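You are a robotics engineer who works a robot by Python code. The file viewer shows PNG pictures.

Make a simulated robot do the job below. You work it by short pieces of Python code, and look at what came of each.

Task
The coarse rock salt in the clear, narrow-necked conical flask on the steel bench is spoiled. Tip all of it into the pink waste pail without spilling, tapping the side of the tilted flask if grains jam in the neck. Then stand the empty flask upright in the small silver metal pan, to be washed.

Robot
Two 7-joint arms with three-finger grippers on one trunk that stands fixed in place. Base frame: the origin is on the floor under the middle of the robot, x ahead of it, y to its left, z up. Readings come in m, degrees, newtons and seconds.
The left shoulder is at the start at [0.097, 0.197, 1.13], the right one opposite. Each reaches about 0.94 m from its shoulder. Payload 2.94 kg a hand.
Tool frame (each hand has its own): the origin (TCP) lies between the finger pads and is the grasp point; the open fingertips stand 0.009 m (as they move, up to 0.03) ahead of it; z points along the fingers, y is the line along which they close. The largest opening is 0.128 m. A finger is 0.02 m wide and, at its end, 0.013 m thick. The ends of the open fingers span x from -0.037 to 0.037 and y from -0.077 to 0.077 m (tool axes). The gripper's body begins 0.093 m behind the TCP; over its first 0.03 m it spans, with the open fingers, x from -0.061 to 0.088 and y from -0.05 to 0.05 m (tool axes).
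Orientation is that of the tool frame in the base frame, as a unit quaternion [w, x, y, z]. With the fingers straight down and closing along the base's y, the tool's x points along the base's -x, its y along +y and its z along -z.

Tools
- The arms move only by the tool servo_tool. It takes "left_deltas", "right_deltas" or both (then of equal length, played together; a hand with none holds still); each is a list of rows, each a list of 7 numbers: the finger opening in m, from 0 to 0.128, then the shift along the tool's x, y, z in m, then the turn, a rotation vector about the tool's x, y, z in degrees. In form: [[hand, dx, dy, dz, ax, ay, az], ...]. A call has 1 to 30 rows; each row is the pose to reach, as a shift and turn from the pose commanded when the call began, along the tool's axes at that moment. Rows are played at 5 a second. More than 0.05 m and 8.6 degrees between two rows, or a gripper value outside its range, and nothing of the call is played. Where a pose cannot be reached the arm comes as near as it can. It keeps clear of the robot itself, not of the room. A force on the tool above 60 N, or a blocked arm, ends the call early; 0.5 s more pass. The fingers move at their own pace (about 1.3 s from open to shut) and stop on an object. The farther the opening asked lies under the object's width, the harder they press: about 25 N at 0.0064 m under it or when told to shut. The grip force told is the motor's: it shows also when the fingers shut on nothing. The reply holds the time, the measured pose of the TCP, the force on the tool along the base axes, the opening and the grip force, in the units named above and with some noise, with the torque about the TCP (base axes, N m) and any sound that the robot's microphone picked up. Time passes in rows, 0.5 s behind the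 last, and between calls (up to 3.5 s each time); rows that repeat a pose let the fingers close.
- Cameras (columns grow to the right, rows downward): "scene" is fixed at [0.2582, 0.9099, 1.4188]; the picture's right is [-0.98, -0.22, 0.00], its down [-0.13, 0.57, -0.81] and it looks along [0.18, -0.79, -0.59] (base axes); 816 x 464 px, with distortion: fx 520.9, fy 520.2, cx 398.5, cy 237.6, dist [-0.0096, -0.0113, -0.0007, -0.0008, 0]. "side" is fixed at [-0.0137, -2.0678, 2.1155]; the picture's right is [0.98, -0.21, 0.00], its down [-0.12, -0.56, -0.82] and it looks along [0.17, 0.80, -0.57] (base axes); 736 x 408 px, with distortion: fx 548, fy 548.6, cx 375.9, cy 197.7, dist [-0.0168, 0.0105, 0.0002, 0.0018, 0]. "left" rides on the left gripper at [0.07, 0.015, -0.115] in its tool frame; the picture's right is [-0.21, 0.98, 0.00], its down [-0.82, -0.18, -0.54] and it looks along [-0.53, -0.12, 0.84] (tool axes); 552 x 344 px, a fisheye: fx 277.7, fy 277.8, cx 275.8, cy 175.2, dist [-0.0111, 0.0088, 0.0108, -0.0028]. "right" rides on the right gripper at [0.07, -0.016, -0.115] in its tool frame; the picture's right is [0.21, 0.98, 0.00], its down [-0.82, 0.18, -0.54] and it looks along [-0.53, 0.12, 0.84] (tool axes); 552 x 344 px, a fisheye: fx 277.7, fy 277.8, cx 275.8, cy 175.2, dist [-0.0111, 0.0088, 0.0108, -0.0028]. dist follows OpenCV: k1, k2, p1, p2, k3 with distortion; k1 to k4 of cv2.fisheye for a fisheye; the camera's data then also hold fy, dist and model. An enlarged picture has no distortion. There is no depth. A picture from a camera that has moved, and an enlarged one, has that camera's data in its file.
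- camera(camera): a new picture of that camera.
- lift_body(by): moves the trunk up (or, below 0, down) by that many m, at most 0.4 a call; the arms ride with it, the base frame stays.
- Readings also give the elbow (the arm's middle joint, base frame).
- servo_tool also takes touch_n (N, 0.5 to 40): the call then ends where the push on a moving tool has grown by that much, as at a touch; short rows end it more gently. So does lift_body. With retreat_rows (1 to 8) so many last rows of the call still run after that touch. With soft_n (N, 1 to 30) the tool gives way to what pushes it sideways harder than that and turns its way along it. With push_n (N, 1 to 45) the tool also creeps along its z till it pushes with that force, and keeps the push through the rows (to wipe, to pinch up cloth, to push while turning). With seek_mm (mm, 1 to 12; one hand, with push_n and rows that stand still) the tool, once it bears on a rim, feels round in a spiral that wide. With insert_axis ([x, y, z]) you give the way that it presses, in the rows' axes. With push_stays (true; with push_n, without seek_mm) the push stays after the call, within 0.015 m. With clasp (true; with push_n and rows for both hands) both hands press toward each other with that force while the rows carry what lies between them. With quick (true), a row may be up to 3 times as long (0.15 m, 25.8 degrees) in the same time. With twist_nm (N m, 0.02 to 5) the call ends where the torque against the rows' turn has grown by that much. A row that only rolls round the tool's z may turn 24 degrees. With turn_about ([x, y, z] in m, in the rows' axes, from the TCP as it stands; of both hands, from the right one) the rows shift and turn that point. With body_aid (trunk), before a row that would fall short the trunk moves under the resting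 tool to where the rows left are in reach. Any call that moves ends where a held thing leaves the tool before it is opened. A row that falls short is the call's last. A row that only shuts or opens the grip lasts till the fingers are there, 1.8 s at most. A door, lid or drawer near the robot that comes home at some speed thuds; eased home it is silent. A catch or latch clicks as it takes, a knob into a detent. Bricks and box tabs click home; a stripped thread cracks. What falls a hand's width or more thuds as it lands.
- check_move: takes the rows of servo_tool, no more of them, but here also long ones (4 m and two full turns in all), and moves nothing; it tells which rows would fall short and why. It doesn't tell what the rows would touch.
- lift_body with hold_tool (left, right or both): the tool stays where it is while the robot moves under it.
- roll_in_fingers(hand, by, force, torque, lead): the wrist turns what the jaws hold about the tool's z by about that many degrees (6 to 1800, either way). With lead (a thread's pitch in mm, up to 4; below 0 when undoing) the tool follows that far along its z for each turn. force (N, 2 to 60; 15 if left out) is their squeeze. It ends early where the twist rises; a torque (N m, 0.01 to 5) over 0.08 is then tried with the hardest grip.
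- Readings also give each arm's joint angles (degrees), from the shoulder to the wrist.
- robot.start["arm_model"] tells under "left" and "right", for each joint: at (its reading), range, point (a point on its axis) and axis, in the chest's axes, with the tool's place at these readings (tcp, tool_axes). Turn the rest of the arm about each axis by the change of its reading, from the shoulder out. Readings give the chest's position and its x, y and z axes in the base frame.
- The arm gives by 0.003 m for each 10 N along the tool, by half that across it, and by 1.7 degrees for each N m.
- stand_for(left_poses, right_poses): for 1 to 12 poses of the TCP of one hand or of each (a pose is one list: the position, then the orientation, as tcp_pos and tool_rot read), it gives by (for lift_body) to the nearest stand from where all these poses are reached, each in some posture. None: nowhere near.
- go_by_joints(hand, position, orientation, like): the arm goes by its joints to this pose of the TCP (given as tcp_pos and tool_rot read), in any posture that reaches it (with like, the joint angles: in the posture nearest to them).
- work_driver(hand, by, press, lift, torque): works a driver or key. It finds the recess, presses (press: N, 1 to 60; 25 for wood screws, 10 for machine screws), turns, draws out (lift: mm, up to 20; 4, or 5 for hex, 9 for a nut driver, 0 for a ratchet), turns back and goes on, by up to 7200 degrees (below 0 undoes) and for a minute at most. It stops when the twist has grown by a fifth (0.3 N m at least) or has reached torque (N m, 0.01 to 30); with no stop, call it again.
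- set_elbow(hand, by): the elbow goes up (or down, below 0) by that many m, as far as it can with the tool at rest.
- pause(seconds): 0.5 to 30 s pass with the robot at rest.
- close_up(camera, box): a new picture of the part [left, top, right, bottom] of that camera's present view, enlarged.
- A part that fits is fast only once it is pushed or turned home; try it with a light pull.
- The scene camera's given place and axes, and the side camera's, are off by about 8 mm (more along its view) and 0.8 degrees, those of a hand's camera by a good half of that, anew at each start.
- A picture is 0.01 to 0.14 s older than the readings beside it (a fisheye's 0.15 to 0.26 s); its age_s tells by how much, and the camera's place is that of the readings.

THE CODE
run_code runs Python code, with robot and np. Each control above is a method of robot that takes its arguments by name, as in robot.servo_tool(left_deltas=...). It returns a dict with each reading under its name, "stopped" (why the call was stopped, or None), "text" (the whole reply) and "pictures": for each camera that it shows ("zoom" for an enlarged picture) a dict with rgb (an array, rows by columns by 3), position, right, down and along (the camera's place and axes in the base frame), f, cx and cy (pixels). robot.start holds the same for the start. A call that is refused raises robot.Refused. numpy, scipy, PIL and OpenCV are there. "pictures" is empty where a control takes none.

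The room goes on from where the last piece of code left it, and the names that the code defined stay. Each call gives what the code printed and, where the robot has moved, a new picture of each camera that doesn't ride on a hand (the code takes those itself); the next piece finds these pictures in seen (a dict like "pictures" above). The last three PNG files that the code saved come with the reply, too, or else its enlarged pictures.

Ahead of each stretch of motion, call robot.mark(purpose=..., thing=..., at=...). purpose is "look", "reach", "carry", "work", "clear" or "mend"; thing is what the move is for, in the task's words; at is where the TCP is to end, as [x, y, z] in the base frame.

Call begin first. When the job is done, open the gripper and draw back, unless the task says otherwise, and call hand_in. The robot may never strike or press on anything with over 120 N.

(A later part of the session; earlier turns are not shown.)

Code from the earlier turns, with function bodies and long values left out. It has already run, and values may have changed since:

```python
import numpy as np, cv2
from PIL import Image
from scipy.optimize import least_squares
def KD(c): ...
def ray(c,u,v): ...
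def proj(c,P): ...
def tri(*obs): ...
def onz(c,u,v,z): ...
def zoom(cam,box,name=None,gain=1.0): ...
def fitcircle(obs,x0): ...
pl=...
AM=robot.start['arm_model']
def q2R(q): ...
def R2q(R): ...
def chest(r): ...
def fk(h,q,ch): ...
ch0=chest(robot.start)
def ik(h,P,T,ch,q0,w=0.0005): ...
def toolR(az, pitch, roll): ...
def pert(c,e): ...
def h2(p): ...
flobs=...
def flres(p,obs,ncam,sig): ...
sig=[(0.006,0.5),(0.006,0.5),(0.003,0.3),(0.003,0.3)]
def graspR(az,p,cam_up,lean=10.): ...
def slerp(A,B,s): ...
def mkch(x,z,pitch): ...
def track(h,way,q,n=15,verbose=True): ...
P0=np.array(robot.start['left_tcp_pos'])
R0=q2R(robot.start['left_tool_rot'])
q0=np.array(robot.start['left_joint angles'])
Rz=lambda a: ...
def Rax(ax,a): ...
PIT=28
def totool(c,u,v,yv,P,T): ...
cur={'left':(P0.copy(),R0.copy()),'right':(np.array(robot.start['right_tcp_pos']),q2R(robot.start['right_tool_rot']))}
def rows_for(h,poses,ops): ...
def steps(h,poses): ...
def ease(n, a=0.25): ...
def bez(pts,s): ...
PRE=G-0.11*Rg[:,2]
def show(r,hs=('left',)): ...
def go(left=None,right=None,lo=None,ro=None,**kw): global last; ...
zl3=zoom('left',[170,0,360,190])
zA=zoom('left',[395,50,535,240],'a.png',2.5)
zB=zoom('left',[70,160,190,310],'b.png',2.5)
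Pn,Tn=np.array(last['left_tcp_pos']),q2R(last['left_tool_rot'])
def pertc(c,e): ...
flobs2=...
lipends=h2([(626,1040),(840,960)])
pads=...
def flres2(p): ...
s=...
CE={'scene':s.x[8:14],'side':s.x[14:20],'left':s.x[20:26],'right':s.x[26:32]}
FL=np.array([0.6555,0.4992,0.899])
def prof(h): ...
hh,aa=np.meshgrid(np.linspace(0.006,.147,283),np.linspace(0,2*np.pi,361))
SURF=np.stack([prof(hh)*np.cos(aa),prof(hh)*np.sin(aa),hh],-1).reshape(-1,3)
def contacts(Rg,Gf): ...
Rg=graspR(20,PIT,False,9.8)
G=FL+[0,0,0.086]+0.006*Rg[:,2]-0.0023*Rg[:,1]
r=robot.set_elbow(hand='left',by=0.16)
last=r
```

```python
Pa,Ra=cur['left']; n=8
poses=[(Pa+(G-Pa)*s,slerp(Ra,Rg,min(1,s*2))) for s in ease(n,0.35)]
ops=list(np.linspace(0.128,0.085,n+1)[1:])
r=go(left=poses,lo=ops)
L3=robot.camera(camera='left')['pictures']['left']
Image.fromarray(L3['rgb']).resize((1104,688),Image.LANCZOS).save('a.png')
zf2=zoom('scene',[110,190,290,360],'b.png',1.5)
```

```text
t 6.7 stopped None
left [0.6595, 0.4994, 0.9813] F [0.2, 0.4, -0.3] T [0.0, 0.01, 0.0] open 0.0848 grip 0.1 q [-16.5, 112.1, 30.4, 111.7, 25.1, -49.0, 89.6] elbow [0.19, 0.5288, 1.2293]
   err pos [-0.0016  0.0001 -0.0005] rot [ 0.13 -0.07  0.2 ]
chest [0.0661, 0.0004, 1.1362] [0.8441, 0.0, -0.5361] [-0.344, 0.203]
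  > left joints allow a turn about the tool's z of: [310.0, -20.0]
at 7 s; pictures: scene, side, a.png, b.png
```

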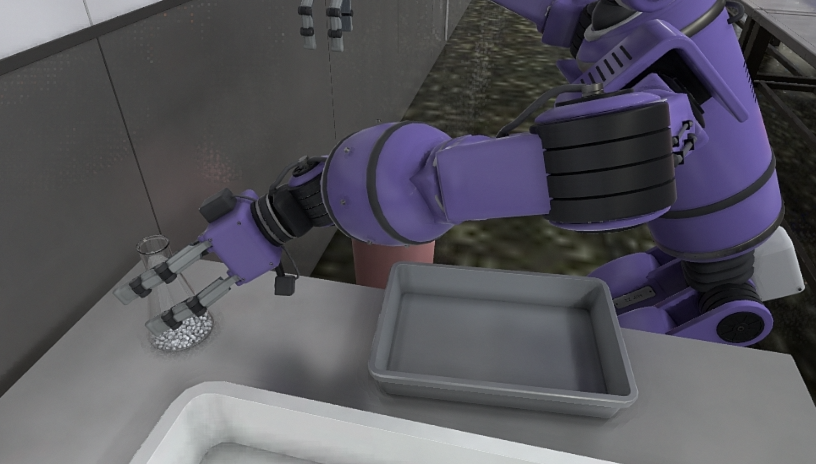

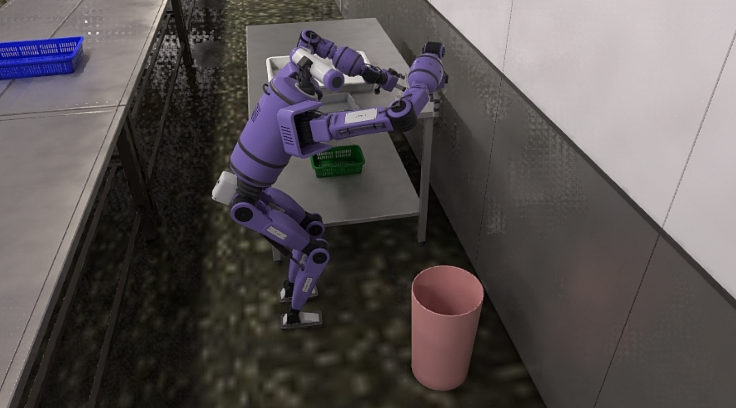

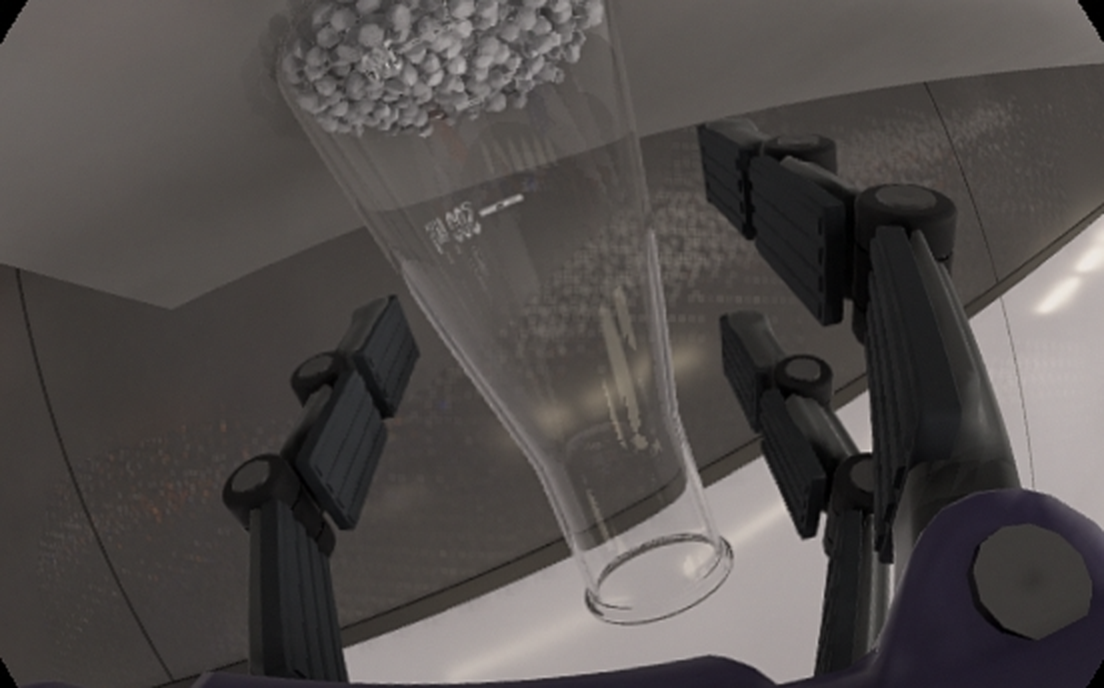

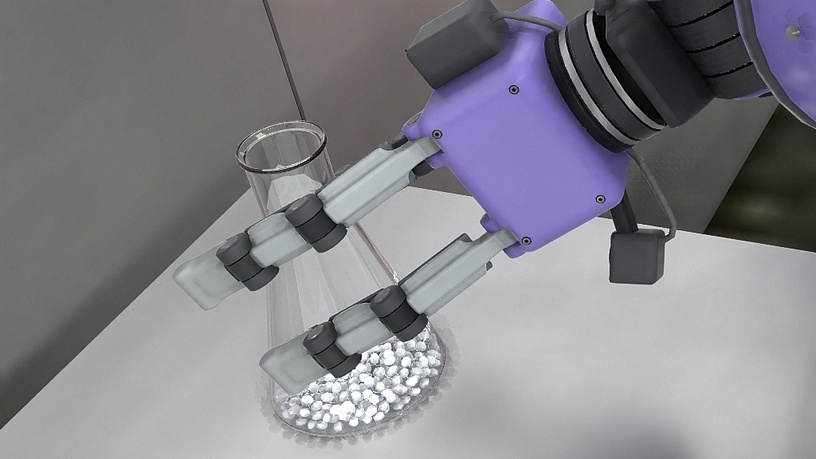

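```python
def overlay(c,base,Rf=np.eye(3),e=None,scale=2):
    cc=pertc(c,e) if e is not None else c
    im=cv2.resize(c['rgb'],None,fx=scale,fy=scale,interpolation=cv2.INTER_CUBIC).copy()
    for h in (0.006,0.04,0.075,0.1088,0.147):
        t=np.linspace(0,2*np.pi,60); rr=float(prof(np.array(h)))
        Q=base+np.stack([rr*np.cos(t),rr*np.sin(t),h+0*t],1)@Rf.T
        for u,v in proj(cc,Q): cv2.circle(im,(int((u+.5)*scale),int((v+.5)*scale)),1,(255,255,0),-1)
    return im
Image.fromarray(overlay(L3,FL,e=CE['left'])).save('a.png')
F0=np.array(last['left_wrist_force'])
r=go(left=[cur['left']]*5,lo=[0.066,0.056,0.0,0.0,0.0])
L4=robot.camera(camera='left')['pictures']['left']
Image.fromarray(overlay(L4,FL,e=CE['left'])).save('b.png')
zf3=zoom('scene',[110,190,290,360],'c.png',1.5)
```

```text
t 8.6 stopped None
left [0.6594, 0.4991, 0.9811] F [0.5, 0.6, 0.0] T [-0.03, -0.01, 0.02] open 0.0528 grip 24.8 q [-16.5, 112.1, 30.3, 111.8, 25.1, -49.0, 89.8] elbow [0.1897, 0.5319, 1.2282]
   err pos [-0.0017 -0.0002 -0.0007] rot [ 0.01 -0.26  0.24]
chest [0.0661, 0.0004, 1.1362] [0.8441, 0.0, -0.5361] [-0.344, 0.203]
  > left joints allow a turn about the tool's z of: [310.0, -20.0]
at 9 s; pictures: scene, side, a.png, b.png, c.png
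```

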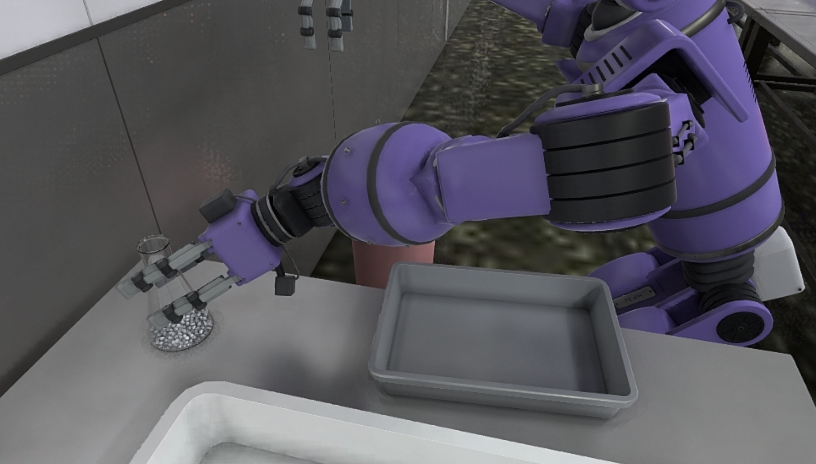

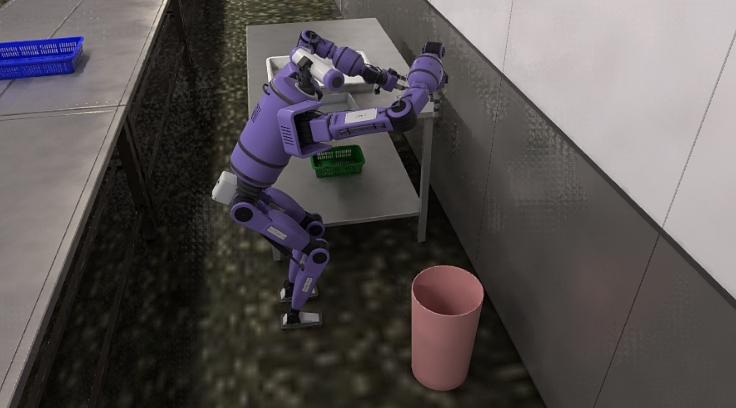

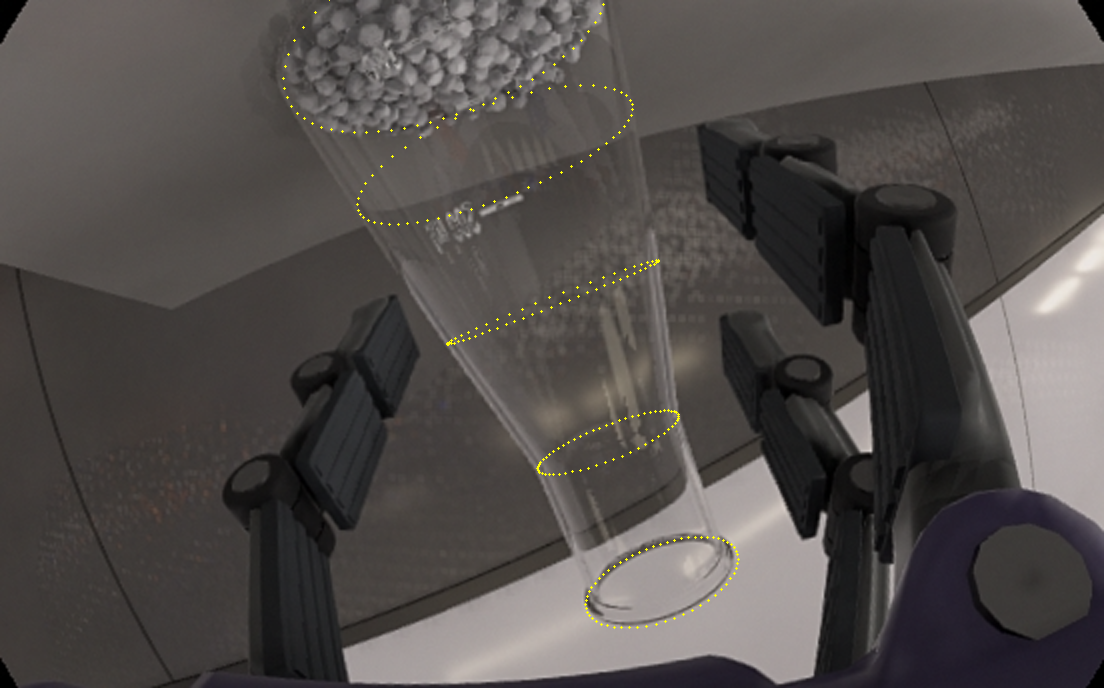

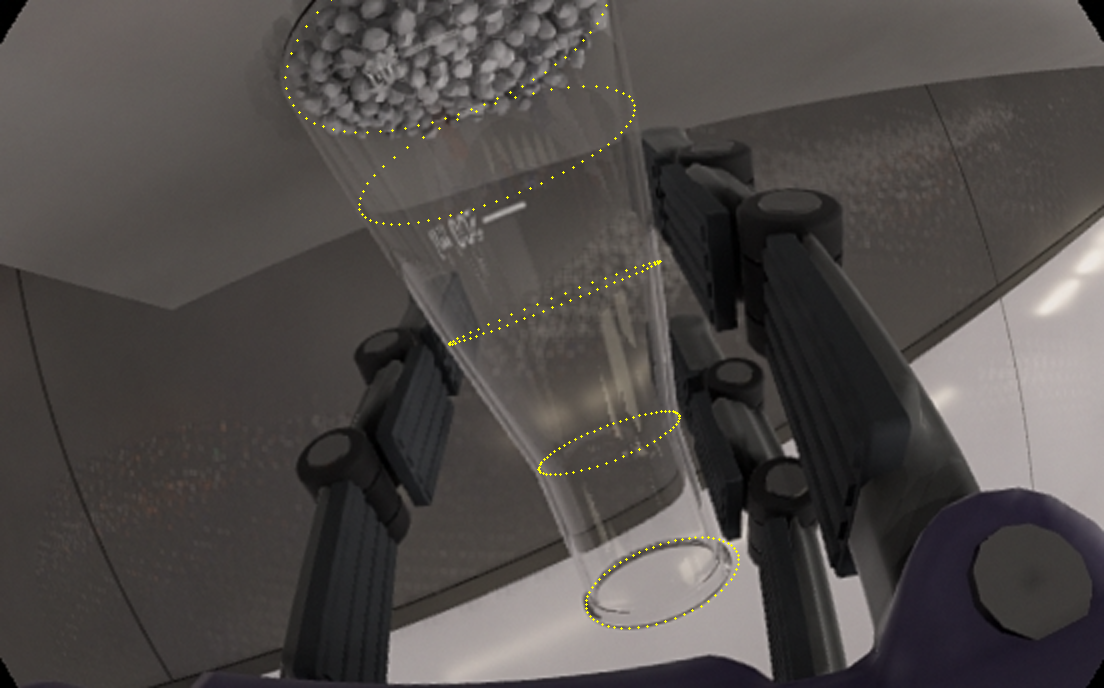

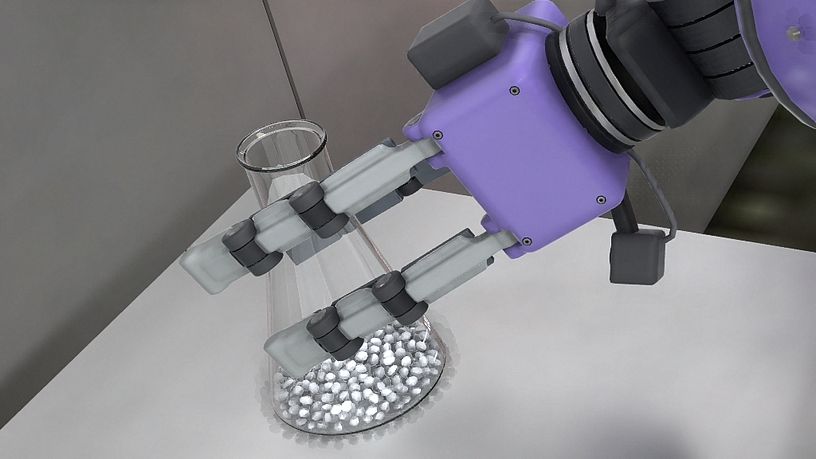

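```python
Pg,Tg=np.array(last['left_tcp_pos']),q2R(last['left_tool_rot'])
FB=Tg.T@(FL+[0,0,0.001]-Pg); FA=Tg.T@np.array([0,0,1.]); FM=FB+0.147*FA
print(FB.round(4),FA.round(3),FM.round(4))
# pail again with the calibrated cameras
names=['left','side','scene','right']
print(fitcircle([(pertc(c,CE[nm]),p) for (c,p),nm in zip(pl,names)],[.61,-.51,.5,.14]))
PAIL=np.array([0.617,-0.497,0.505])
Pa,Ra=cur['left']; END=np.array([0.63,-0.45,1.0]); n=30
ctrl=[Pa,Pa+[0,0,.24],[0.70,0.30,1.10],[0.72,-0.15,1.05],END]
ss=np.linspace(0,1,400); PP=np.array([bez(ctrl,s) for s in ss]); arc=np.r_[0,np.cumsum(np.linalg.norm(np.diff(PP,axis=0),axis=1))]; print(arc[-1])
lp=[]
for e in ease(n,0.17):
    p=np.array([np.interp(e*arc[-1],arc,PP[:,k]) for k in range(3)])
    f=np.clip((Pa[1]-p[1])/(Pa[1]-END[1]),0,1)
    lp.append((p,Rz(-75*f)@Ra))
Pr,Rr=cur['right']; RE=np.array([0.42,-0.63,1.12]); RRE=toolR(20,75,180)
rp=[(bez([Pr,[0.62,-0.45,1.13],RE],s),slerp(Rr,RRE,s)) for s in ease(20)]; rp+=[rp[-1]]*10
print(steps('left',lp),steps('right',rp))
print(robot.check_move(left_deltas=rows_for('left',lp,0.0),right_deltas=rows_for('right',rp,0.128))['text'])
q=np.array(last['left_joint angles']); qr=np.array(last['right_joint angles']); ch=chest(last)
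for i,((p,t),(p2,t2)) in enumerate(zip(lp,rp)):
    q,e=ik('left',p,t,ch,q,w=.002); qr,e2=ik('right',p2,t2,ch,qr,w=.002)
    if i%3==2 or i<4: print(i,p.round(3),q.round(0),round(e,3),fk('left',q,ch)[2][3].round(2),'| R',p2.round(2),qr.round(0),fk('right',qr,ch)[2][3].round(2))
```

```text
[ 0.0726 -0.0123  0.0341] [-0.872  0.169 -0.459] [-0.0556  0.0126 -0.0333]
(array([ 0.6092, -0.4962,  0.5053,  0.1506]), array([ -2.8,  -1.8,  -0.9,   3.1,   2.7,   8.3,   5.9,   3. ,  -4.7,
         0.4,  -0.5,   2.1,   2.6,  -1.6,   2.8,   1.3,  -2. ,  -0.9,
         6.3,  -1.6,   3.3,  -0.1,   3.5,   3. ,   2.7,  -2. ,   7.3,
       -11.2,   1.1,   1.6, -13.7]))
1.0532865291571267
(np.float64(0.0423), np.float64(3.33)) (np.float64(0.0439), np.float64(1.66))
left hand would fall short: row 15, 16, 17, 18, 19, 20, 21, 22, 23, 24, 25, 26, 27, 28, 29, 30 (row 15: the arm would meet the robot's body; short by 0.03 m and 2.0 degrees; another posture of the arm reaches the last pose; with body_aid the robot looks for a place from which the rows are in reach)
right hand would fall short: row 12, 13, 14, 15, 16, 17, 18, 19, 20, 21, 22, 23, 24, 25, 26, 27, 28, 29, 30 (row 12: joint 7 at its end (1 is at the shoulder); short by 0.034 m and 2.0 degrees; another posture of the arm reaches the last pose; with body_aid the robot looks for a place from which the rows are in reach)
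0 [0.661 0.499 0.986] [-16. 112.  31. 112.  27. -49.  88.] 0.0 [0.19 0.53 1.23] | R [ 0.62 -0.09  1.14] [ 128.   58.  -59.   83.  -79.  113. -122.] [ 0.44 -0.34  1.24]
1 [0.661 0.499 0.998] [-15. 110.  32. 112.  29. -50.  84.] 0.0 [0.18 0.54 1.22] | R [ 0.62 -0.11  1.14] [ 127.   60.  -59.   84.  -79.  113. -123.] [ 0.43 -0.35  1.23]
2 [0.661 0.497 1.019] [-13. 108.  35. 112.  33. -51.  78.] 0.0 [0.17 0.54 1.22] | R [ 0.62 -0.13  1.14] [ 126.   63.  -58.   86.  -79.  113. -126.] [ 0.42 -0.37  1.23]
3 [0.663 0.491 1.047] [-11. 107.  38. 112.  37. -54.  72.] 0.0 [0.17 0.54 1.22] | R [ 0.62 -0.16  1.14] [ 125.   67.  -57.   87.  -79.  113. -129.] [ 0.41 -0.39  1.23]
5 [0.67  0.441 1.105] [ -7. 110.  43. 114.  46. -58.  66.] 0.0 [0.18 0.53 1.23] | R [ 0.61 -0.25  1.13] [ 121.   78.  -55.   91.  -79.  112. -140.] [ 0.36 -0.44  1.23]
8 [0.682 0.316 1.117] [ -8. 122.  45. 118.  48. -55.  74.] 0.0 [0.22 0.5  1.28] | R [ 0.58 -0.37  1.13] [ 114.   94.  -54.   92.  -78.  107. -159.] [ 0.28 -0.5   1.23]
11 [0.689 0.19  1.102] [-13. 136.  50. 119.  45. -52.  85.] 0.0 [0.28 0.44 1.32] | R [ 0.54 -0.47  1.13] [  64.   96.    4.   91.  -86.  114. -171.] [ 0.23 -0.54  1.17]
14 [0.691 0.065 1.082] [-32. 146.  71. 116.  42. -56.  84.] 0.0 [0.34 0.39 1.29] | R [ 0.48 -0.56  1.12] [  20.   93.   51.   95.  -89.  114. -171.] [ 0.15 -0.56  1.15]
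17 [ 0.688 -0.06   1.062] [-51. 146.  90. 116.  36. -43.  73.] 0.06 [0.36 0.4  1.23] | R [ 0.43 -0.62  1.12] [  -2.   89.   72.   97.  -90.  113. -171.] [ 0.1  -0.56  1.14]
20 [ 0.679 -0.185  1.042] [-54. 146.  90. 117.  33. -28.  71.] 0.143 [0.36 0.4  1.22] | R [ 0.42 -0.63  1.12] [  -6.   88.   76.   98.  -90.  112. -171.] [ 0.09 -0.56  1.14]
23 [ 0.662 -0.309  1.022] [-54. 146.  90. 119.  30. -19.  69.] 0.238 [0.36 0.41 1.22] | R [ 0.42 -0.63  1.12] [  -6.   88.   76.   98.  -90.  112. -171.] [ 0.09 -0.56  1.14]
26 [ 0.64  -0.414  1.006] [-54. 146.  90. 121.  29. -14.  67.] 0.324 [0.36 0.4  1.22] | R [ 0.42 -0.63  1.12] [  -6.   88.   76.   98.  -90.  112. -171.] [ 0.09 -0.56  1.14]
29 [ 0.63 -0.45  1.  ] [-54. 146.  90. 122.  29. -13.  67.] 0.354 [0.36 0.4  1.22] | R [ 0.42 -0.63  1.12] [  -6.   88.   76.   98.  -90.  112. -171.] [ 0.09 -0.56  1.14]
at 9 s; pictures: scene, side
```

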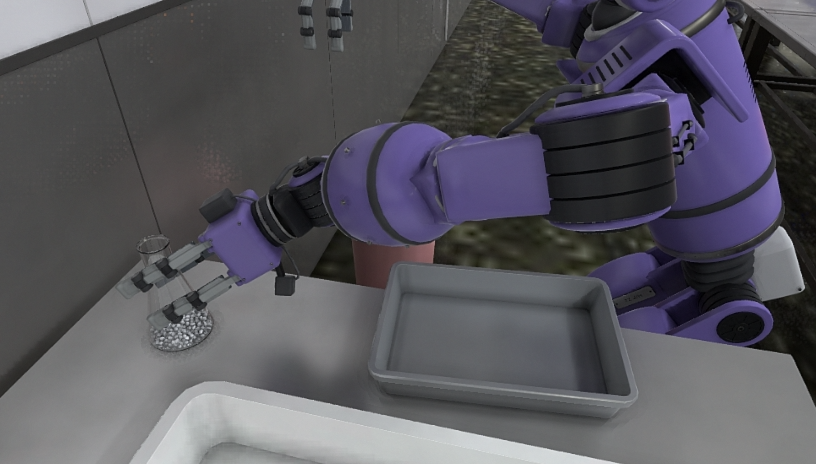

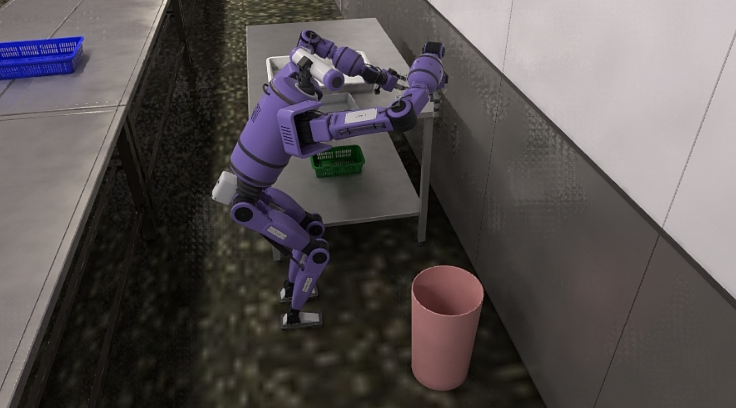

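```python
ch=chest(last); qL=np.array(last['left_joint angles'])
n=18
MID=np.array([0.66,0.44,1.10])
lp=[(bez([Pa,Pa+[0,0,.10],MID],s),Ra) for s in ease(n,0.3)]
RE=np.array([0.40,-0.62,1.12]); RRE=toolR(-45,90,180)
rp=[(bez([Pr,[0.62,-0.45,1.13],RE],s),slerp(Rr,RRE,s)) for s in ease(n)]
print(steps('left',lp),steps('right',rp))
print(robot.check_move(left_deltas=rows_for('left',lp,0.0),right_deltas=rows_for('right',rp,0.128))['text'])
q=qL.copy(); qr=np.array(last['right_joint angles'])
for (p,t),(p2,t2) in zip(lp,rp):
    q,e=ik('left',p,t,ch,q,w=.002); qr,e2=ik('right',p2,t2,ch,qr,w=.002)
print(q.round(0),qr.round(0),fk('right',qr,ch)[2][3].round(2))
qm=q.copy()
def jl(q0,q1,ch):
    for s in np.linspace(0,1,9):
        p,t,pts=fk('left',q0+(q1-q0)*s,ch); print('  ',p.round(2),'tilt %.0f'%np.degrees(np.arccos((t@FA)[2])),'elbow',pts[3].round(2),'wrist',pts[5].round(2))
for END,yaw in ((np.array([0.63,-0.42,1.0]),-75),(np.array([0.66,-0.3,1.02]),-65)):
  for like in ([100,0,-55,70,10,-55,45],[110,20,-90,80,-10,-60,70]):
    q1,e=ik('left',END,Rz(yaw)@Ra,ch,like); print(q1.round(0),e); jl(qm,q1,ch)
```

```text
(np.float64(0.0131), np.float64(0.0)) (np.float64(0.0491), np.float64(3.32))
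every row is in reach
[ -7. 111.  43. 116.  44. -63.  72.] [ 110.  125.  -67.   84.  -73.  106. -145.] [ 0.09 -0.53  1.26]
[106.   5. -55.  76.  26. -56.  31.] 1.0345441983337888e-06
   [0.66 0.44 1.1 ] tilt 0 elbow [0.19 0.53 1.24] wrist [0.47 0.35 1.21]
   [0.65 0.53 1.07] tilt 7 elbow [0.15 0.56 1.17] wrist [0.46 0.43 1.18]
   [0.65 0.56 0.99] tilt 15 elbow [0.15 0.56 1.08] wrist [0.47 0.47 1.12]
   [0.69 0.51 0.91] tilt 23 elbow [0.19 0.53 1.  ] wrist [0.51 0.45 1.05]
   [0.75 0.38 0.84] tilt 30 elbow [0.25 0.47 0.93] wrist [0.57 0.37 1.  ]
   [0.8  0.19 0.83] tilt 32 elbow [0.33 0.39 0.91] wrist [0.62 0.23 0.98]
   [ 0.8  -0.03  0.87] tilt 28 elbow [0.39 0.28 0.92] wrist [0.63 0.06 1.01]
   [ 0.75 -0.24  0.94] tilt 17 elbow [0.44 0.17 0.96] wrist [ 0.59 -0.11  1.06]
   [ 0.63 -0.42  1.  ] tilt 0 elbow [0.44 0.06 1.03] wrist [ 0.49 -0.26  1.11]
[122.  13. -78.  77.  35. -46.  53.] 3.027034367337654e-06
   [0.66 0.44 1.1 ] tilt 0 elbow [0.19 0.53 1.24] wrist [0.47 0.35 1.21]
   [0.65 0.52 1.06] tilt 9 elbow [0.16 0.55 1.17] wrist [0.47 0.43 1.18]
   [0.67 0.53 0.99] tilt 20 elbow [0.16 0.55 1.09] wrist [0.49 0.46 1.12]
   [0.71 0.46 0.91] tilt 30 elbow [0.21 0.53 1.01] wrist [0.53 0.42 1.06]
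   [0.77 0.31 0.87] tilt 37 elbow [0.29 0.47 0.97] wrist [0.59 0.33 1.01]
   [0.81 0.11 0.87] tilt 38 elbow [0.37 0.39 0.96] wrist [0.63 0.18 1.01]
   [ 0.79 -0.1   0.92] tilt 33 elbow [0.43 0.29 0.99] wrist [0.63 0.02 1.04]
   [ 0.72 -0.28  0.97] tilt 20 elbow [0.47 0.18 1.05] wrist [ 0.58 -0.14  1.08]
   [ 0.63 -0.42  1.  ] tilt 0 elbow [0.46 0.08 1.13] wrist [ 0.49 -0.26  1.11]
[101.  18. -51.  94.  23. -68.  36.] 8.655848813180059e-07
   [0.66 0.44 1.1 ] tilt 0 elbow [0.19 0.53 1.24] wrist [0.47 0.35 1.21]
   [0.64 0.52 1.08] tilt 5 elbow [0.15 0.55 1.18] wrist [0.46 0.41 1.19]
   [0.65 0.54 1.02] tilt 11 elbow [0.15 0.56 1.1 ] wrist [0.47 0.44 1.14]
   [0.67 0.5  0.94] tilt 18 elbow [0.18 0.54 1.02] wrist [0.5  0.43 1.09]
   [0.72 0.4  0.89] tilt 23 elbow [0.24 0.5  0.96] wrist [0.54 0.36 1.04]
   [0.76 0.24 0.88] tilt 25 elbow [0.31 0.43 0.93] wrist [0.58 0.26 1.03]
   [0.78 0.06 0.91] tilt 22 elbow [0.38 0.34 0.93] wrist [0.6  0.12 1.05]
   [ 0.75 -0.13  0.96] tilt 14 elbow [0.43 0.25 0.96] wrist [ 0.57 -0.03  1.09]
   [ 0.66 -0.3   1.02] tilt 0 elbow [0.45 0.15 1.01] wrist [ 0.5  -0.16  1.13]
[121.  28. -77.  94.  32. -56.  61.] 1.975786703225516e-06
   [0.66 0.44 1.1 ] tilt 0 elbow [0.19 0.53 1.24] wrist [0.47 0.35 1.21]
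   [0.65 0.5  1.07] tilt 7 elbow [0.16 0.55 1.18] wrist [0.47 0.41 1.19]
   [0.66 0.51 1.01] tilt 16 elbow [0.17 0.56 1.11] wrist [0.48 0.43 1.14]
   [0.7  0.45 0.95] tilt 24 elbow [0.21 0.54 1.05] wrist [0.51 0.4  1.09]
   [0.75 0.33 0.92] tilt 30 elbow [0.27 0.5  1.  ] wrist [0.56 0.32 1.06]
   [0.78 0.16 0.92] tilt 32 elbow [0.35 0.43 0.99] wrist [0.59 0.21 1.06]
   [ 0.77 -0.01  0.95] tilt 27 elbow [0.42 0.35 1.01] wrist [0.59 0.07 1.08]
   [ 0.73 -0.17  0.99] tilt 17 elbow [0.47 0.26 1.07] wrist [ 0.56 -0.06  1.11]
   [ 0.66 -0.3   1.02] tilt 0 elbow [0.48 0.17 1.14] wrist [ 0.5  -0.16  1.13]
at 9 s; pictures: scene, side
```

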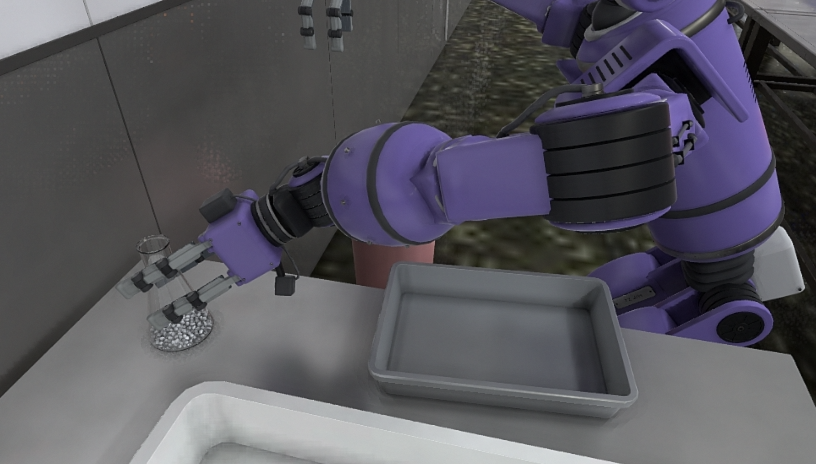

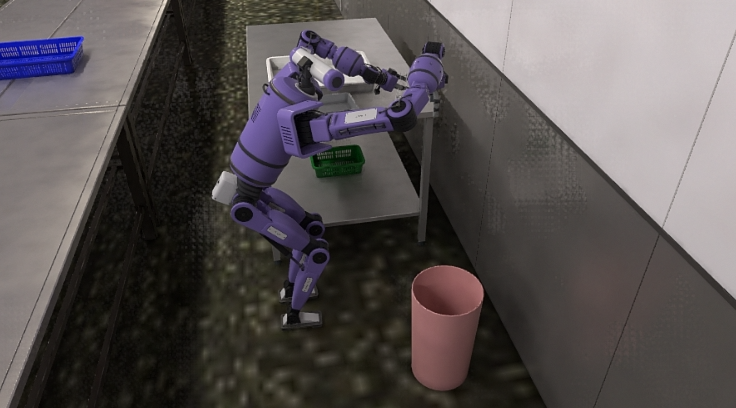

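```python
def jac(h,q,ch):
    m=AM[h]; Rm=np.eye(3); t=np.zeros(3); ax=[];pt=[]
    for i in range(7):
        p=np.array(m['point'][i]); a=np.array(m['axis'][i]); a=a/np.linalg.norm(a)
        pt.append(Rm@p+t); ax.append(Rm@a)
        Ri=cv2.Rodrigues(a*np.radians(q[i]-m['at'][i]))[0]
        t=Rm@(p-Ri@p)+t; Rm=Rm@Ri
    P=Rm@np.array(m['tcp'])+t; T=Rm@np.array(m['tool_axes']).T
    c,C=ch; ax=np.array(ax); pt=np.array(pt)
    J=np.vstack([C@np.cross(ax,P-pt).T,C@ax.T])
    return c+C@P,C@T,J,c+pt@C.T
def sim(h,poses,q,ch,W=np.ones(7),k=0.,qn=None,sub=3):
    rg=np.array(AM[h]['range']); out=[]; q=np.array(q,float)
    mid=rg.mean(1) if qn is None else qn
    for p,t in poses:
        for it in range(sub):
            P,T,J,_=jac(h,q,ch); e=np.r_[p-P,cv2.Rodrigues(t@T.T)[0].ravel()]
            Wi=np.diag(1/W); Jp=Wi@J.T@np.linalg.inv(J@Wi@J.T+1e-5*np.eye(6))
            dq=Jp@e+(np.eye(7)-Jp@J)@np.radians(mid-q)*k/sub
            q=np.clip(q+np.degrees(dq),rg[:,0]+1,rg[:,1]-1)
        P,T,J,pts=jac(h,q,ch); out.append((q.copy(),np.linalg.norm(P-p),pts[3]))
    return out
Rg0=graspR(20,PIT,False); m1=[(bez([P0,(P0+PRE)/2+[0,0,.01],PRE],s),slerp(R0,Rg0,s)) for s in ease(13)]
m2=[(PRE+(G-PRE)*s,Rg) for s in ease(8,.35)]
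print('real',[17.0,72.8,31.3,133.6,30.8,-80.6,46.8],[-16.5,112.1,30.4,111.7,25.1,-49.0,89.6])
for k in (0,0.02,0.05,0.1,0.2):
    print(k,sim('left',m1,q0,ch0,k=k)[-1][0].round(0),sim('left',m2,[-16.8,92.3,48.8,131.9,32.5,-66.6,69.5],ch,k=k)[-1][0].round(0))
def arcpath(ctrl,n,a=0.17):
    ss=np.linspace(0,1,200); PP=np.array([bez(ctrl,s) for s in ss]); arc=np.r_[0,np.cumsum(np.linalg.norm(np.diff(PP,axis=0),axis=1))]
    return [np.array([np.interp(e*arc[-1],arc,PP[:,k]) for k in range(3)]) for e in ease(n,a)]
END=np.array([0.63,-0.42,1.0])
for up,back,zc,pw in ((.24,0,1.1,1),(.35,0,1.2,1),(.35,-.1,1.2,1),(.24,0,1.1,.5),(.35,0,1.25,.5),(.45,0,1.3,.6),(.45,-.1,1.3,1)):
    ps=arcpath([Pa,Pa+[back,0,up],[0.72,0.35,zc],[0.72,-0.15,1.05],END],30)
    lp=[(p,Rz(-75*np.clip((Pa[1]-p[1])/(Pa[1]-END[1]),0,1)**pw)@Ra) for p in ps]
    o=sim('left',lp,qL,ch)
    print(up,back,zc,pw,steps('left',lp),o[-1][0].round(0),round(o[-1][1],3),robot.check_move(left_deltas=rows_for('left',lp,0.0))['text'][:150])
```

```text
real [17.0, 72.8, 31.3, 133.6, 30.8, -80.6, 46.8] [-16.5, 112.1, 30.4, 111.7, 25.1, -49.0, 89.6]
0 [ 24.  63.  30. 134.  28. -85.  37.] [-18. 112.  32. 111.  26. -49.  89.]
0.02 [ 24.  63.  30. 134.  28. -85.  37.] [ -8. 113.  22. 112.  26. -48.  90.]
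0.05 [ 24.  63.  30. 134.  28. -85.  37.] [  5. 116.   7. 113.  25. -47.  94.]
0.1 [ 25.  63.  30. 134.  28. -86.  36.] [ 27.  84.   8. 114.  27. -63.  57.]
0.2 [ 25.  62.  30. 134.  27. -86.  35.] [ 32.  68.  15. 114.  24. -70.  40.]
0.24 0 1.1 1 (np.float64(0.0413), np.float64(3.35)) [-49. 146.  90. 112.  27. -61.  83.] 0.512 left hand would fall short: row 15, 16, 17, 18, 19, 20, 21, 22, 23, 24, 25, 26, 27, 28, 29, 30 (row 15: the arm would meet the robot's body; short by 
0.35 0 1.2 1 (np.float64(0.0444), np.float64(3.59)) [-49. 146.  90. 112.  27. -61.  83.] 0.512 left hand would fall short: row 16, 17, 18, 19, 20, 21, 22, 23, 24, 25, 26, 27, 28, 29, 30 (row 16: the arm would meet the robot's body; short by 0.00
0.35 -0.1 1.2 1 (np.float64(0.0446), np.float64(3.56)) [-49. 146.  90. 112.  27. -61.  83.] 0.512 left hand would fall short: row 17, 18, 19, 20, 21, 22, 23, 24, 25, 26, 27, 28, 29, 30 (row 17: the arm would meet the robot's body; short by 0.043 m 
0.24 0 1.1 0.5 (np.float64(0.0413), np.float64(6.51)) [-49. 146.  90. 112.  27. -61.  83.] 0.512 left hand would fall short: row 16, 17, 18, 19, 20, 21, 22, 23, 24, 25, 26, 27, 28, 29, 30 (row 16: the arm would meet the robot's body; short by 0.00
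0.35 0 1.25 0.5 (np.float64(0.045), np.float64(5.75)) [-49. 146.  90. 112.  27. -61.  83.] 0.512 left hand would fall short: row 18, 19, 20, 21, 22, 23, 24, 25, 26, 27, 28, 29, 30 (row 18: the arm would meet the robot's body; short by 0.037 m and 
0.45 0 1.3 0.6 (np.float64(0.0477), np.float64(5.42)) [-48. 146.  90. 112.  27. -61.  83.] 0.512 left hand would fall short: row 18, 19, 20, 21, 22, 23, 24, 25, 26, 27, 28, 29, 30 (row 18: the arm would meet the robot's body; short by 0.018 m and 
0.45 -0.1 1.3 1 (np.float64(0.0478), np.float64(3.81)) [-48. 146.  90. 112.  27. -61.  83.] 0.512 left hand would fall short: row 18, 19, 20, 21, 22, 23, 24, 25, 26, 27, 28, 29, 30 (row 18: the arm would meet the robot's body; short by 0.049 m and
at 9 s; pictures: scene, side
```

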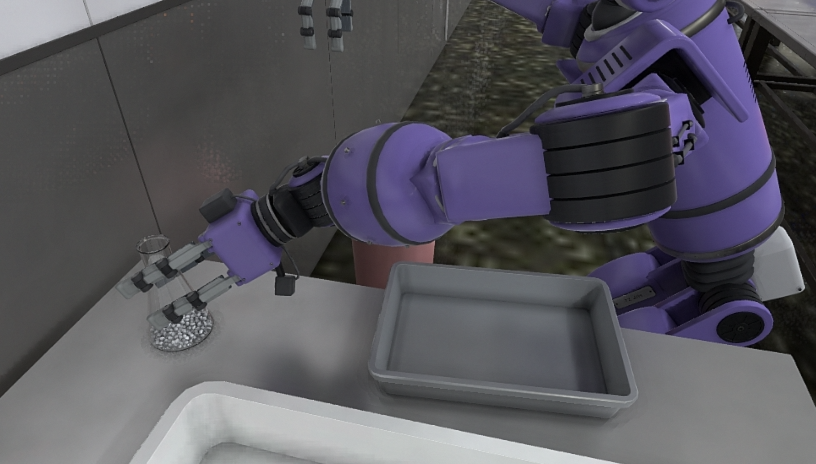

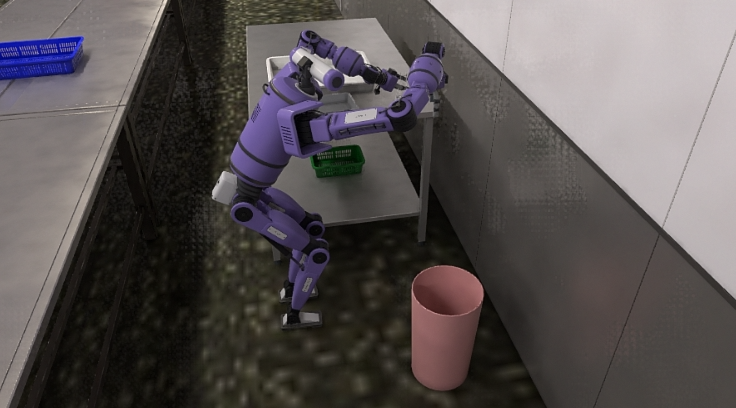

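```python
n=18; MID=np.array([0.655,0.48,1.12])
lp1=[(bez([Pa,Pa+[0,0,.09],MID],s),Ra) for s in ease(n,0.3)]
qm=sim('left',lp1,qL,ch)[-1][0]; print(qm.round(0))
for VIA,yaw in ((np.array([0.66,0.33,1.15]),-15),(np.array([0.67,0.2,1.15]),-25),(np.array([0.67,0.05,1.15]),-35)):
  for like in ([70,70,-20,115,30,-70,60],[100,85,-60,115,30,-60,80],[130,80,-85,115,30,-55,90]):
    q1,e=ik('left',VIA,Rz(yaw)@Ra,ch,like)
    tr=[fk('left',qm+(q1-qm)*s,ch) for s in np.linspace(0,1,21)]
    print(VIA,q1.round(0),'minz %.2f'%min(t[0][2] for t in tr),'maxy %.2f'%max(t[0][1] for t in tr),'tilt %.0f'%max(np.degrees(np.arccos(min(1,(t[1]@FA)[2]))) for t in tr),'elbow min %.2f'%min(t[2][3][2] for t in tr),tr[-1][2][3].round(2))
    ps=arcpath([VIA,[0.71,-0.15,1.1],END],22)
    lp=[(p,Rz(yaw+(-75-yaw)*np.clip((VIA[1]-p[1])/(VIA[1]-END[1]),0,1))@Ra) for p in ps]
    o=sim('left',lp,q1,ch)
    print('      ->',o[-1][0].round(0),round(o[-1][1],3),[o[i][2].round(2).tolist() for i in (4,8,12,21)])
```

```text
[ -5. 106.  46. 113.  47. -62.  61.]
[0.66 0.33 1.15] [ 66.  91.  -8. 124.  49. -78.  50.] minz 1.12 maxy 0.48 tilt 2 elbow min 1.14 [0.25 0.53 1.14]
      -> [108.   7. -58.  77.  28. -55.  34.] 0.0 [[0.34, 0.48, 1.1], [0.42, 0.38, 1.07], [0.46, 0.27, 1.05], [0.44, 0.07, 1.04]]
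[0.66 0.33 1.15] [105. 105. -56. 126.  52. -65.  61.] minz 1.12 maxy 0.48 tilt 1 elbow min 1.21 [0.21 0.53 1.23]
      -> [119.  12. -73.  77.  34. -48.  48.] 0.0 [[0.3, 0.5, 1.2], [0.41, 0.41, 1.17], [0.46, 0.3, 1.14], [0.46, 0.08, 1.1]]
[0.66 0.33 1.15] [132. 106. -86. 127.  51. -64.  63.] minz 1.12 maxy 0.48 tilt 1 elbow min 1.21 [0.21 0.53 1.24]
      -> [130.  14. -88.  77.  38. -41.  63.] 0.0 [[0.29, 0.49, 1.25], [0.39, 0.41, 1.25], [0.45, 0.29, 1.23], [0.46, 0.07, 1.17]]
[0.67 0.2  1.15] [ 86.  74. -22. 127.  44. -89.  48.] minz 1.10 maxy 0.49 tilt 7 elbow min 1.09 [0.34 0.48 1.1 ]
      -> [108.   7. -58.  77.  28. -55.  34.] 0.0 [[0.4, 0.41, 1.08], [0.45, 0.32, 1.06], [0.47, 0.23, 1.05], [0.44, 0.07, 1.04]]
[0.67 0.2  1.15] [111.  89. -57. 128.  50. -74.  62.] minz 1.10 maxy 0.48 tilt 7 elbow min 1.16 [0.3  0.49 1.21]
      -> [119.  12. -74.  77.  34. -48.  49.] 0.0 [[0.37, 0.44, 1.19], [0.44, 0.36, 1.17], [0.47, 0.26, 1.15], [0.46, 0.08, 1.11]]
[0.67 0.2  1.15] [136.  92. -87. 128.  50. -67.  68.] minz 1.09 maxy 0.48 tilt 8 elbow min 1.18 [0.29 0.49 1.26]
      -> [130.  14. -89.  77.  38. -40.  64.] 0.0 [[0.35, 0.44, 1.26], [0.42, 0.35, 1.26], [0.46, 0.26, 1.23], [0.46, 0.07, 1.17]]
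[0.67 0.05 1.15] [ 99.  56. -34. 124.  38. -95.  48.] minz 1.05 maxy 0.50 tilt 13 elbow min 1.04 [0.43 0.38 1.09]
      -> [108.   7. -58.  77.  28. -55.  34.] 0.0 [[0.45, 0.32, 1.08], [0.47, 0.26, 1.06], [0.47, 0.19, 1.05], [0.44, 0.07, 1.04]]
[0.67 0.05 1.15] [119.  70. -62. 125.  46. -80.  65.] minz 1.07 maxy 0.48 tilt 15 elbow min 1.11 [0.4  0.41 1.21]
      -> [120.  13. -75.  77.  34. -47.  50.] 0.0 [[0.43, 0.36, 1.19], [0.47, 0.29, 1.17], [0.48, 0.22, 1.15], [0.46, 0.08, 1.11]]
[0.67 0.05 1.15] [140.  74. -88. 125.  49. -69.  74.] minz 1.07 maxy 0.48 tilt 18 elbow min 1.13 [0.37 0.41 1.28]
      -> [131.  14. -90.  77.  38. -40.  65.] 0.0 [[0.41, 0.36, 1.27], [0.45, 0.29, 1.26], [0.47, 0.21, 1.23], [0.46, 0.07, 1.18]]
at 9 s; pictures: none, as the robot has not moved
```

```python
MID=np.array([0.655,0.48,1.11])
lp1=[(bez([Pa,Pa+[0,0,.09],MID],s),Ra) for s in ease(18,0.3)]
robot.mark(purpose='carry',thing='conical flask',at=[0.63,-0.45,0.68])
r=go(left=lp1,right=rp,lo=0.0,ro=0.128)
def inhand(name='a.png'):
    c=robot.camera(camera='left')['pictures']['left']
    P,T=np.array(last['left_tcp_pos']),q2R(last['left_tool_rot'])
    Image.fromarray(overlay(c,P+T@FB,T@Tg.T,e=CE['left'])).save(name); return c
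inhand();
```

```text
t 11.4 stopped stopped in row 12 (left hand): the held thing left the tool; the commanded pose is now the measured one
left [0.6595, 0.4926, 1.0695] F [0.7, 1.4, -0.2] T [0.01, -0.03, 0.0] open 0.0003 grip 0.1 q [-9.3, 105.6, 41.4, 112.9, 40.9, -56.8, 67.6] elbow [0.1604, 0.5439, 1.2107]
   err pos [0. 0. 0.] rot [0. 0. 0.]
right [0.5401, -0.4605, 1.1263] F [0.8, 1.0, 0.0] T [-0.04, 0.08, 0.0] open 0.1283 grip 0.0 q [120.7, 102.8, -66.3, 87.4, -75.6, 109.6, -135.9] elbow [0.2306, -0.5209, 1.2419]
   err pos [0. 0. 0.] rot [0. 0. 0.]
chest [0.0696, 0.0007, 1.137] [0.8432, -0.0012, -0.5376] [-0.343, 0.204]
  > left joints allow a turn about the tool's z of: [160.0, -170.0]
  > right joints allow a turn about the tool's z of: [300.0, -30.0]
  > stopped in row 12 (left hand): the held thing left the tool; the commanded pose is now the measured one
at 12 s; pictures: scene, side, a.png
```

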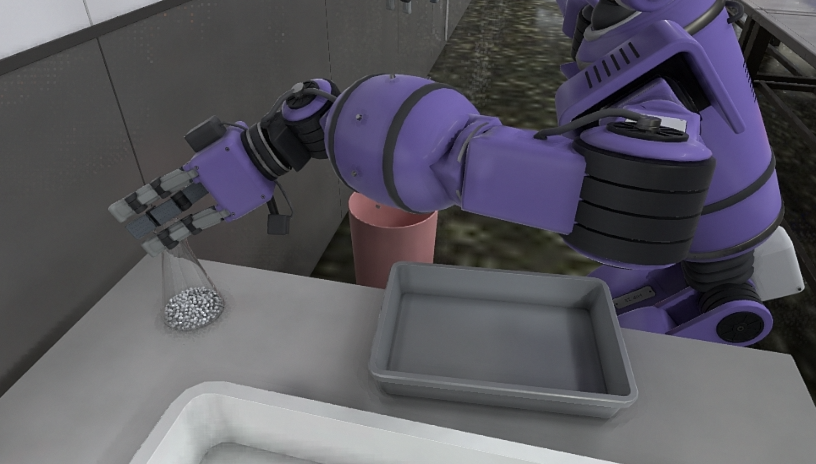

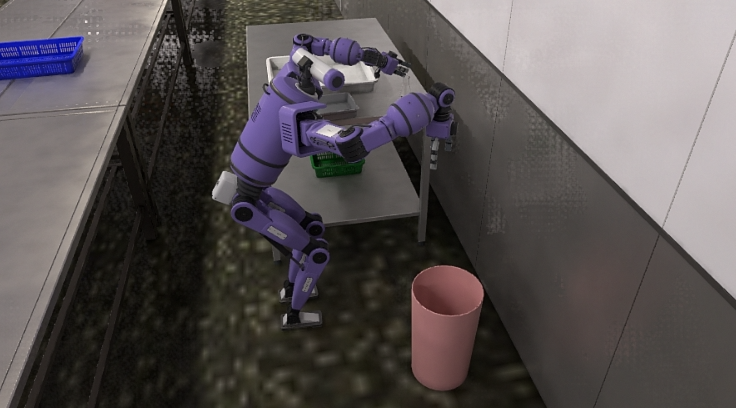

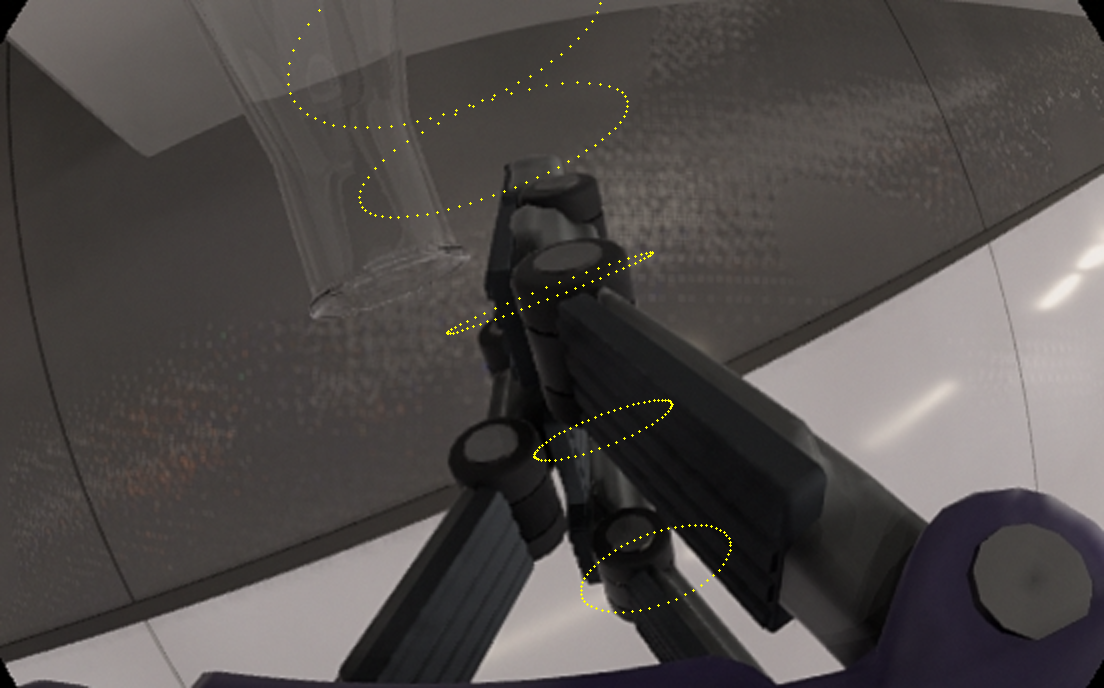

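```python
print(last['text'])
zf4=zoom('scene',[120,190,280,360],'a.png',1.6)
zs4=zoom('side',[380,60,430,115],'b.png',1.6)
zl4=zoom('left',[70,0,270,180])
im=np.clip((zl4['rgb'].astype(float)-30)*2.5,0,255).astype(np.uint8)
Image.fromarray(cv2.resize(im,None,fx=2,fy=2,interpolation=cv2.INTER_CUBIC)).save('c.png')
for nm in ('a.png','b.png'):
    i=Image.open(nm); i.resize((i.width*2,i.height*2),Image.BICUBIC).save(nm)
```

```text
time: 11.4
left_tcp_pos: [0.6595, 0.4926, 1.0695]
left_tool_rot: [0.491, -0.105, 0.85, 0.161]
left_wrist_force: [0.7, 1.4, -0.2]
left_torque: [0.01, -0.03, 0.0]
left_opening: 0.0003
left_gripper_force: 0.1
left_joint angles: [-9.3, 105.6, 41.4, 112.9, 40.9, -56.8, 67.6]
left_elbow: [0.1604, 0.5439, 1.2107]
right_tcp_pos: [0.5401, -0.4605, 1.1263]
right_tool_rot: [-0.001, 0.239, 0.971, 0.001]
right_wrist_force: [0.8, 1.0, 0.0]
right_torque: [-0.04, 0.08, 0.0]
right_opening: 0.1283
right_gripper_force: 0.0
right_joint angles: [120.7, 102.8, -66.3, 87.4, -75.6, 109.6, -135.9]
right_elbow: [0.2306, -0.5209, 1.2419]
left joints allow a turn about the tool's z of: [160.0, -170.0]
right joints allow a turn about the tool's z of: [300.0, -30.0]
trunk travel left (down, up): [-0.343, 0.204]
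chest position: [0.0696, 0.0007, 1.137]
chest axes: [[0.8432, -0.0012, -0.5376], [0.0003, 1.0, -0.0018], [0.5376, 0.0014, 0.8432]]
stopped in row 12 (left hand): the held thing left the tool; the commanded pose is now the measured one
at 15 s; pictures: c.png, a.png, b.png
```

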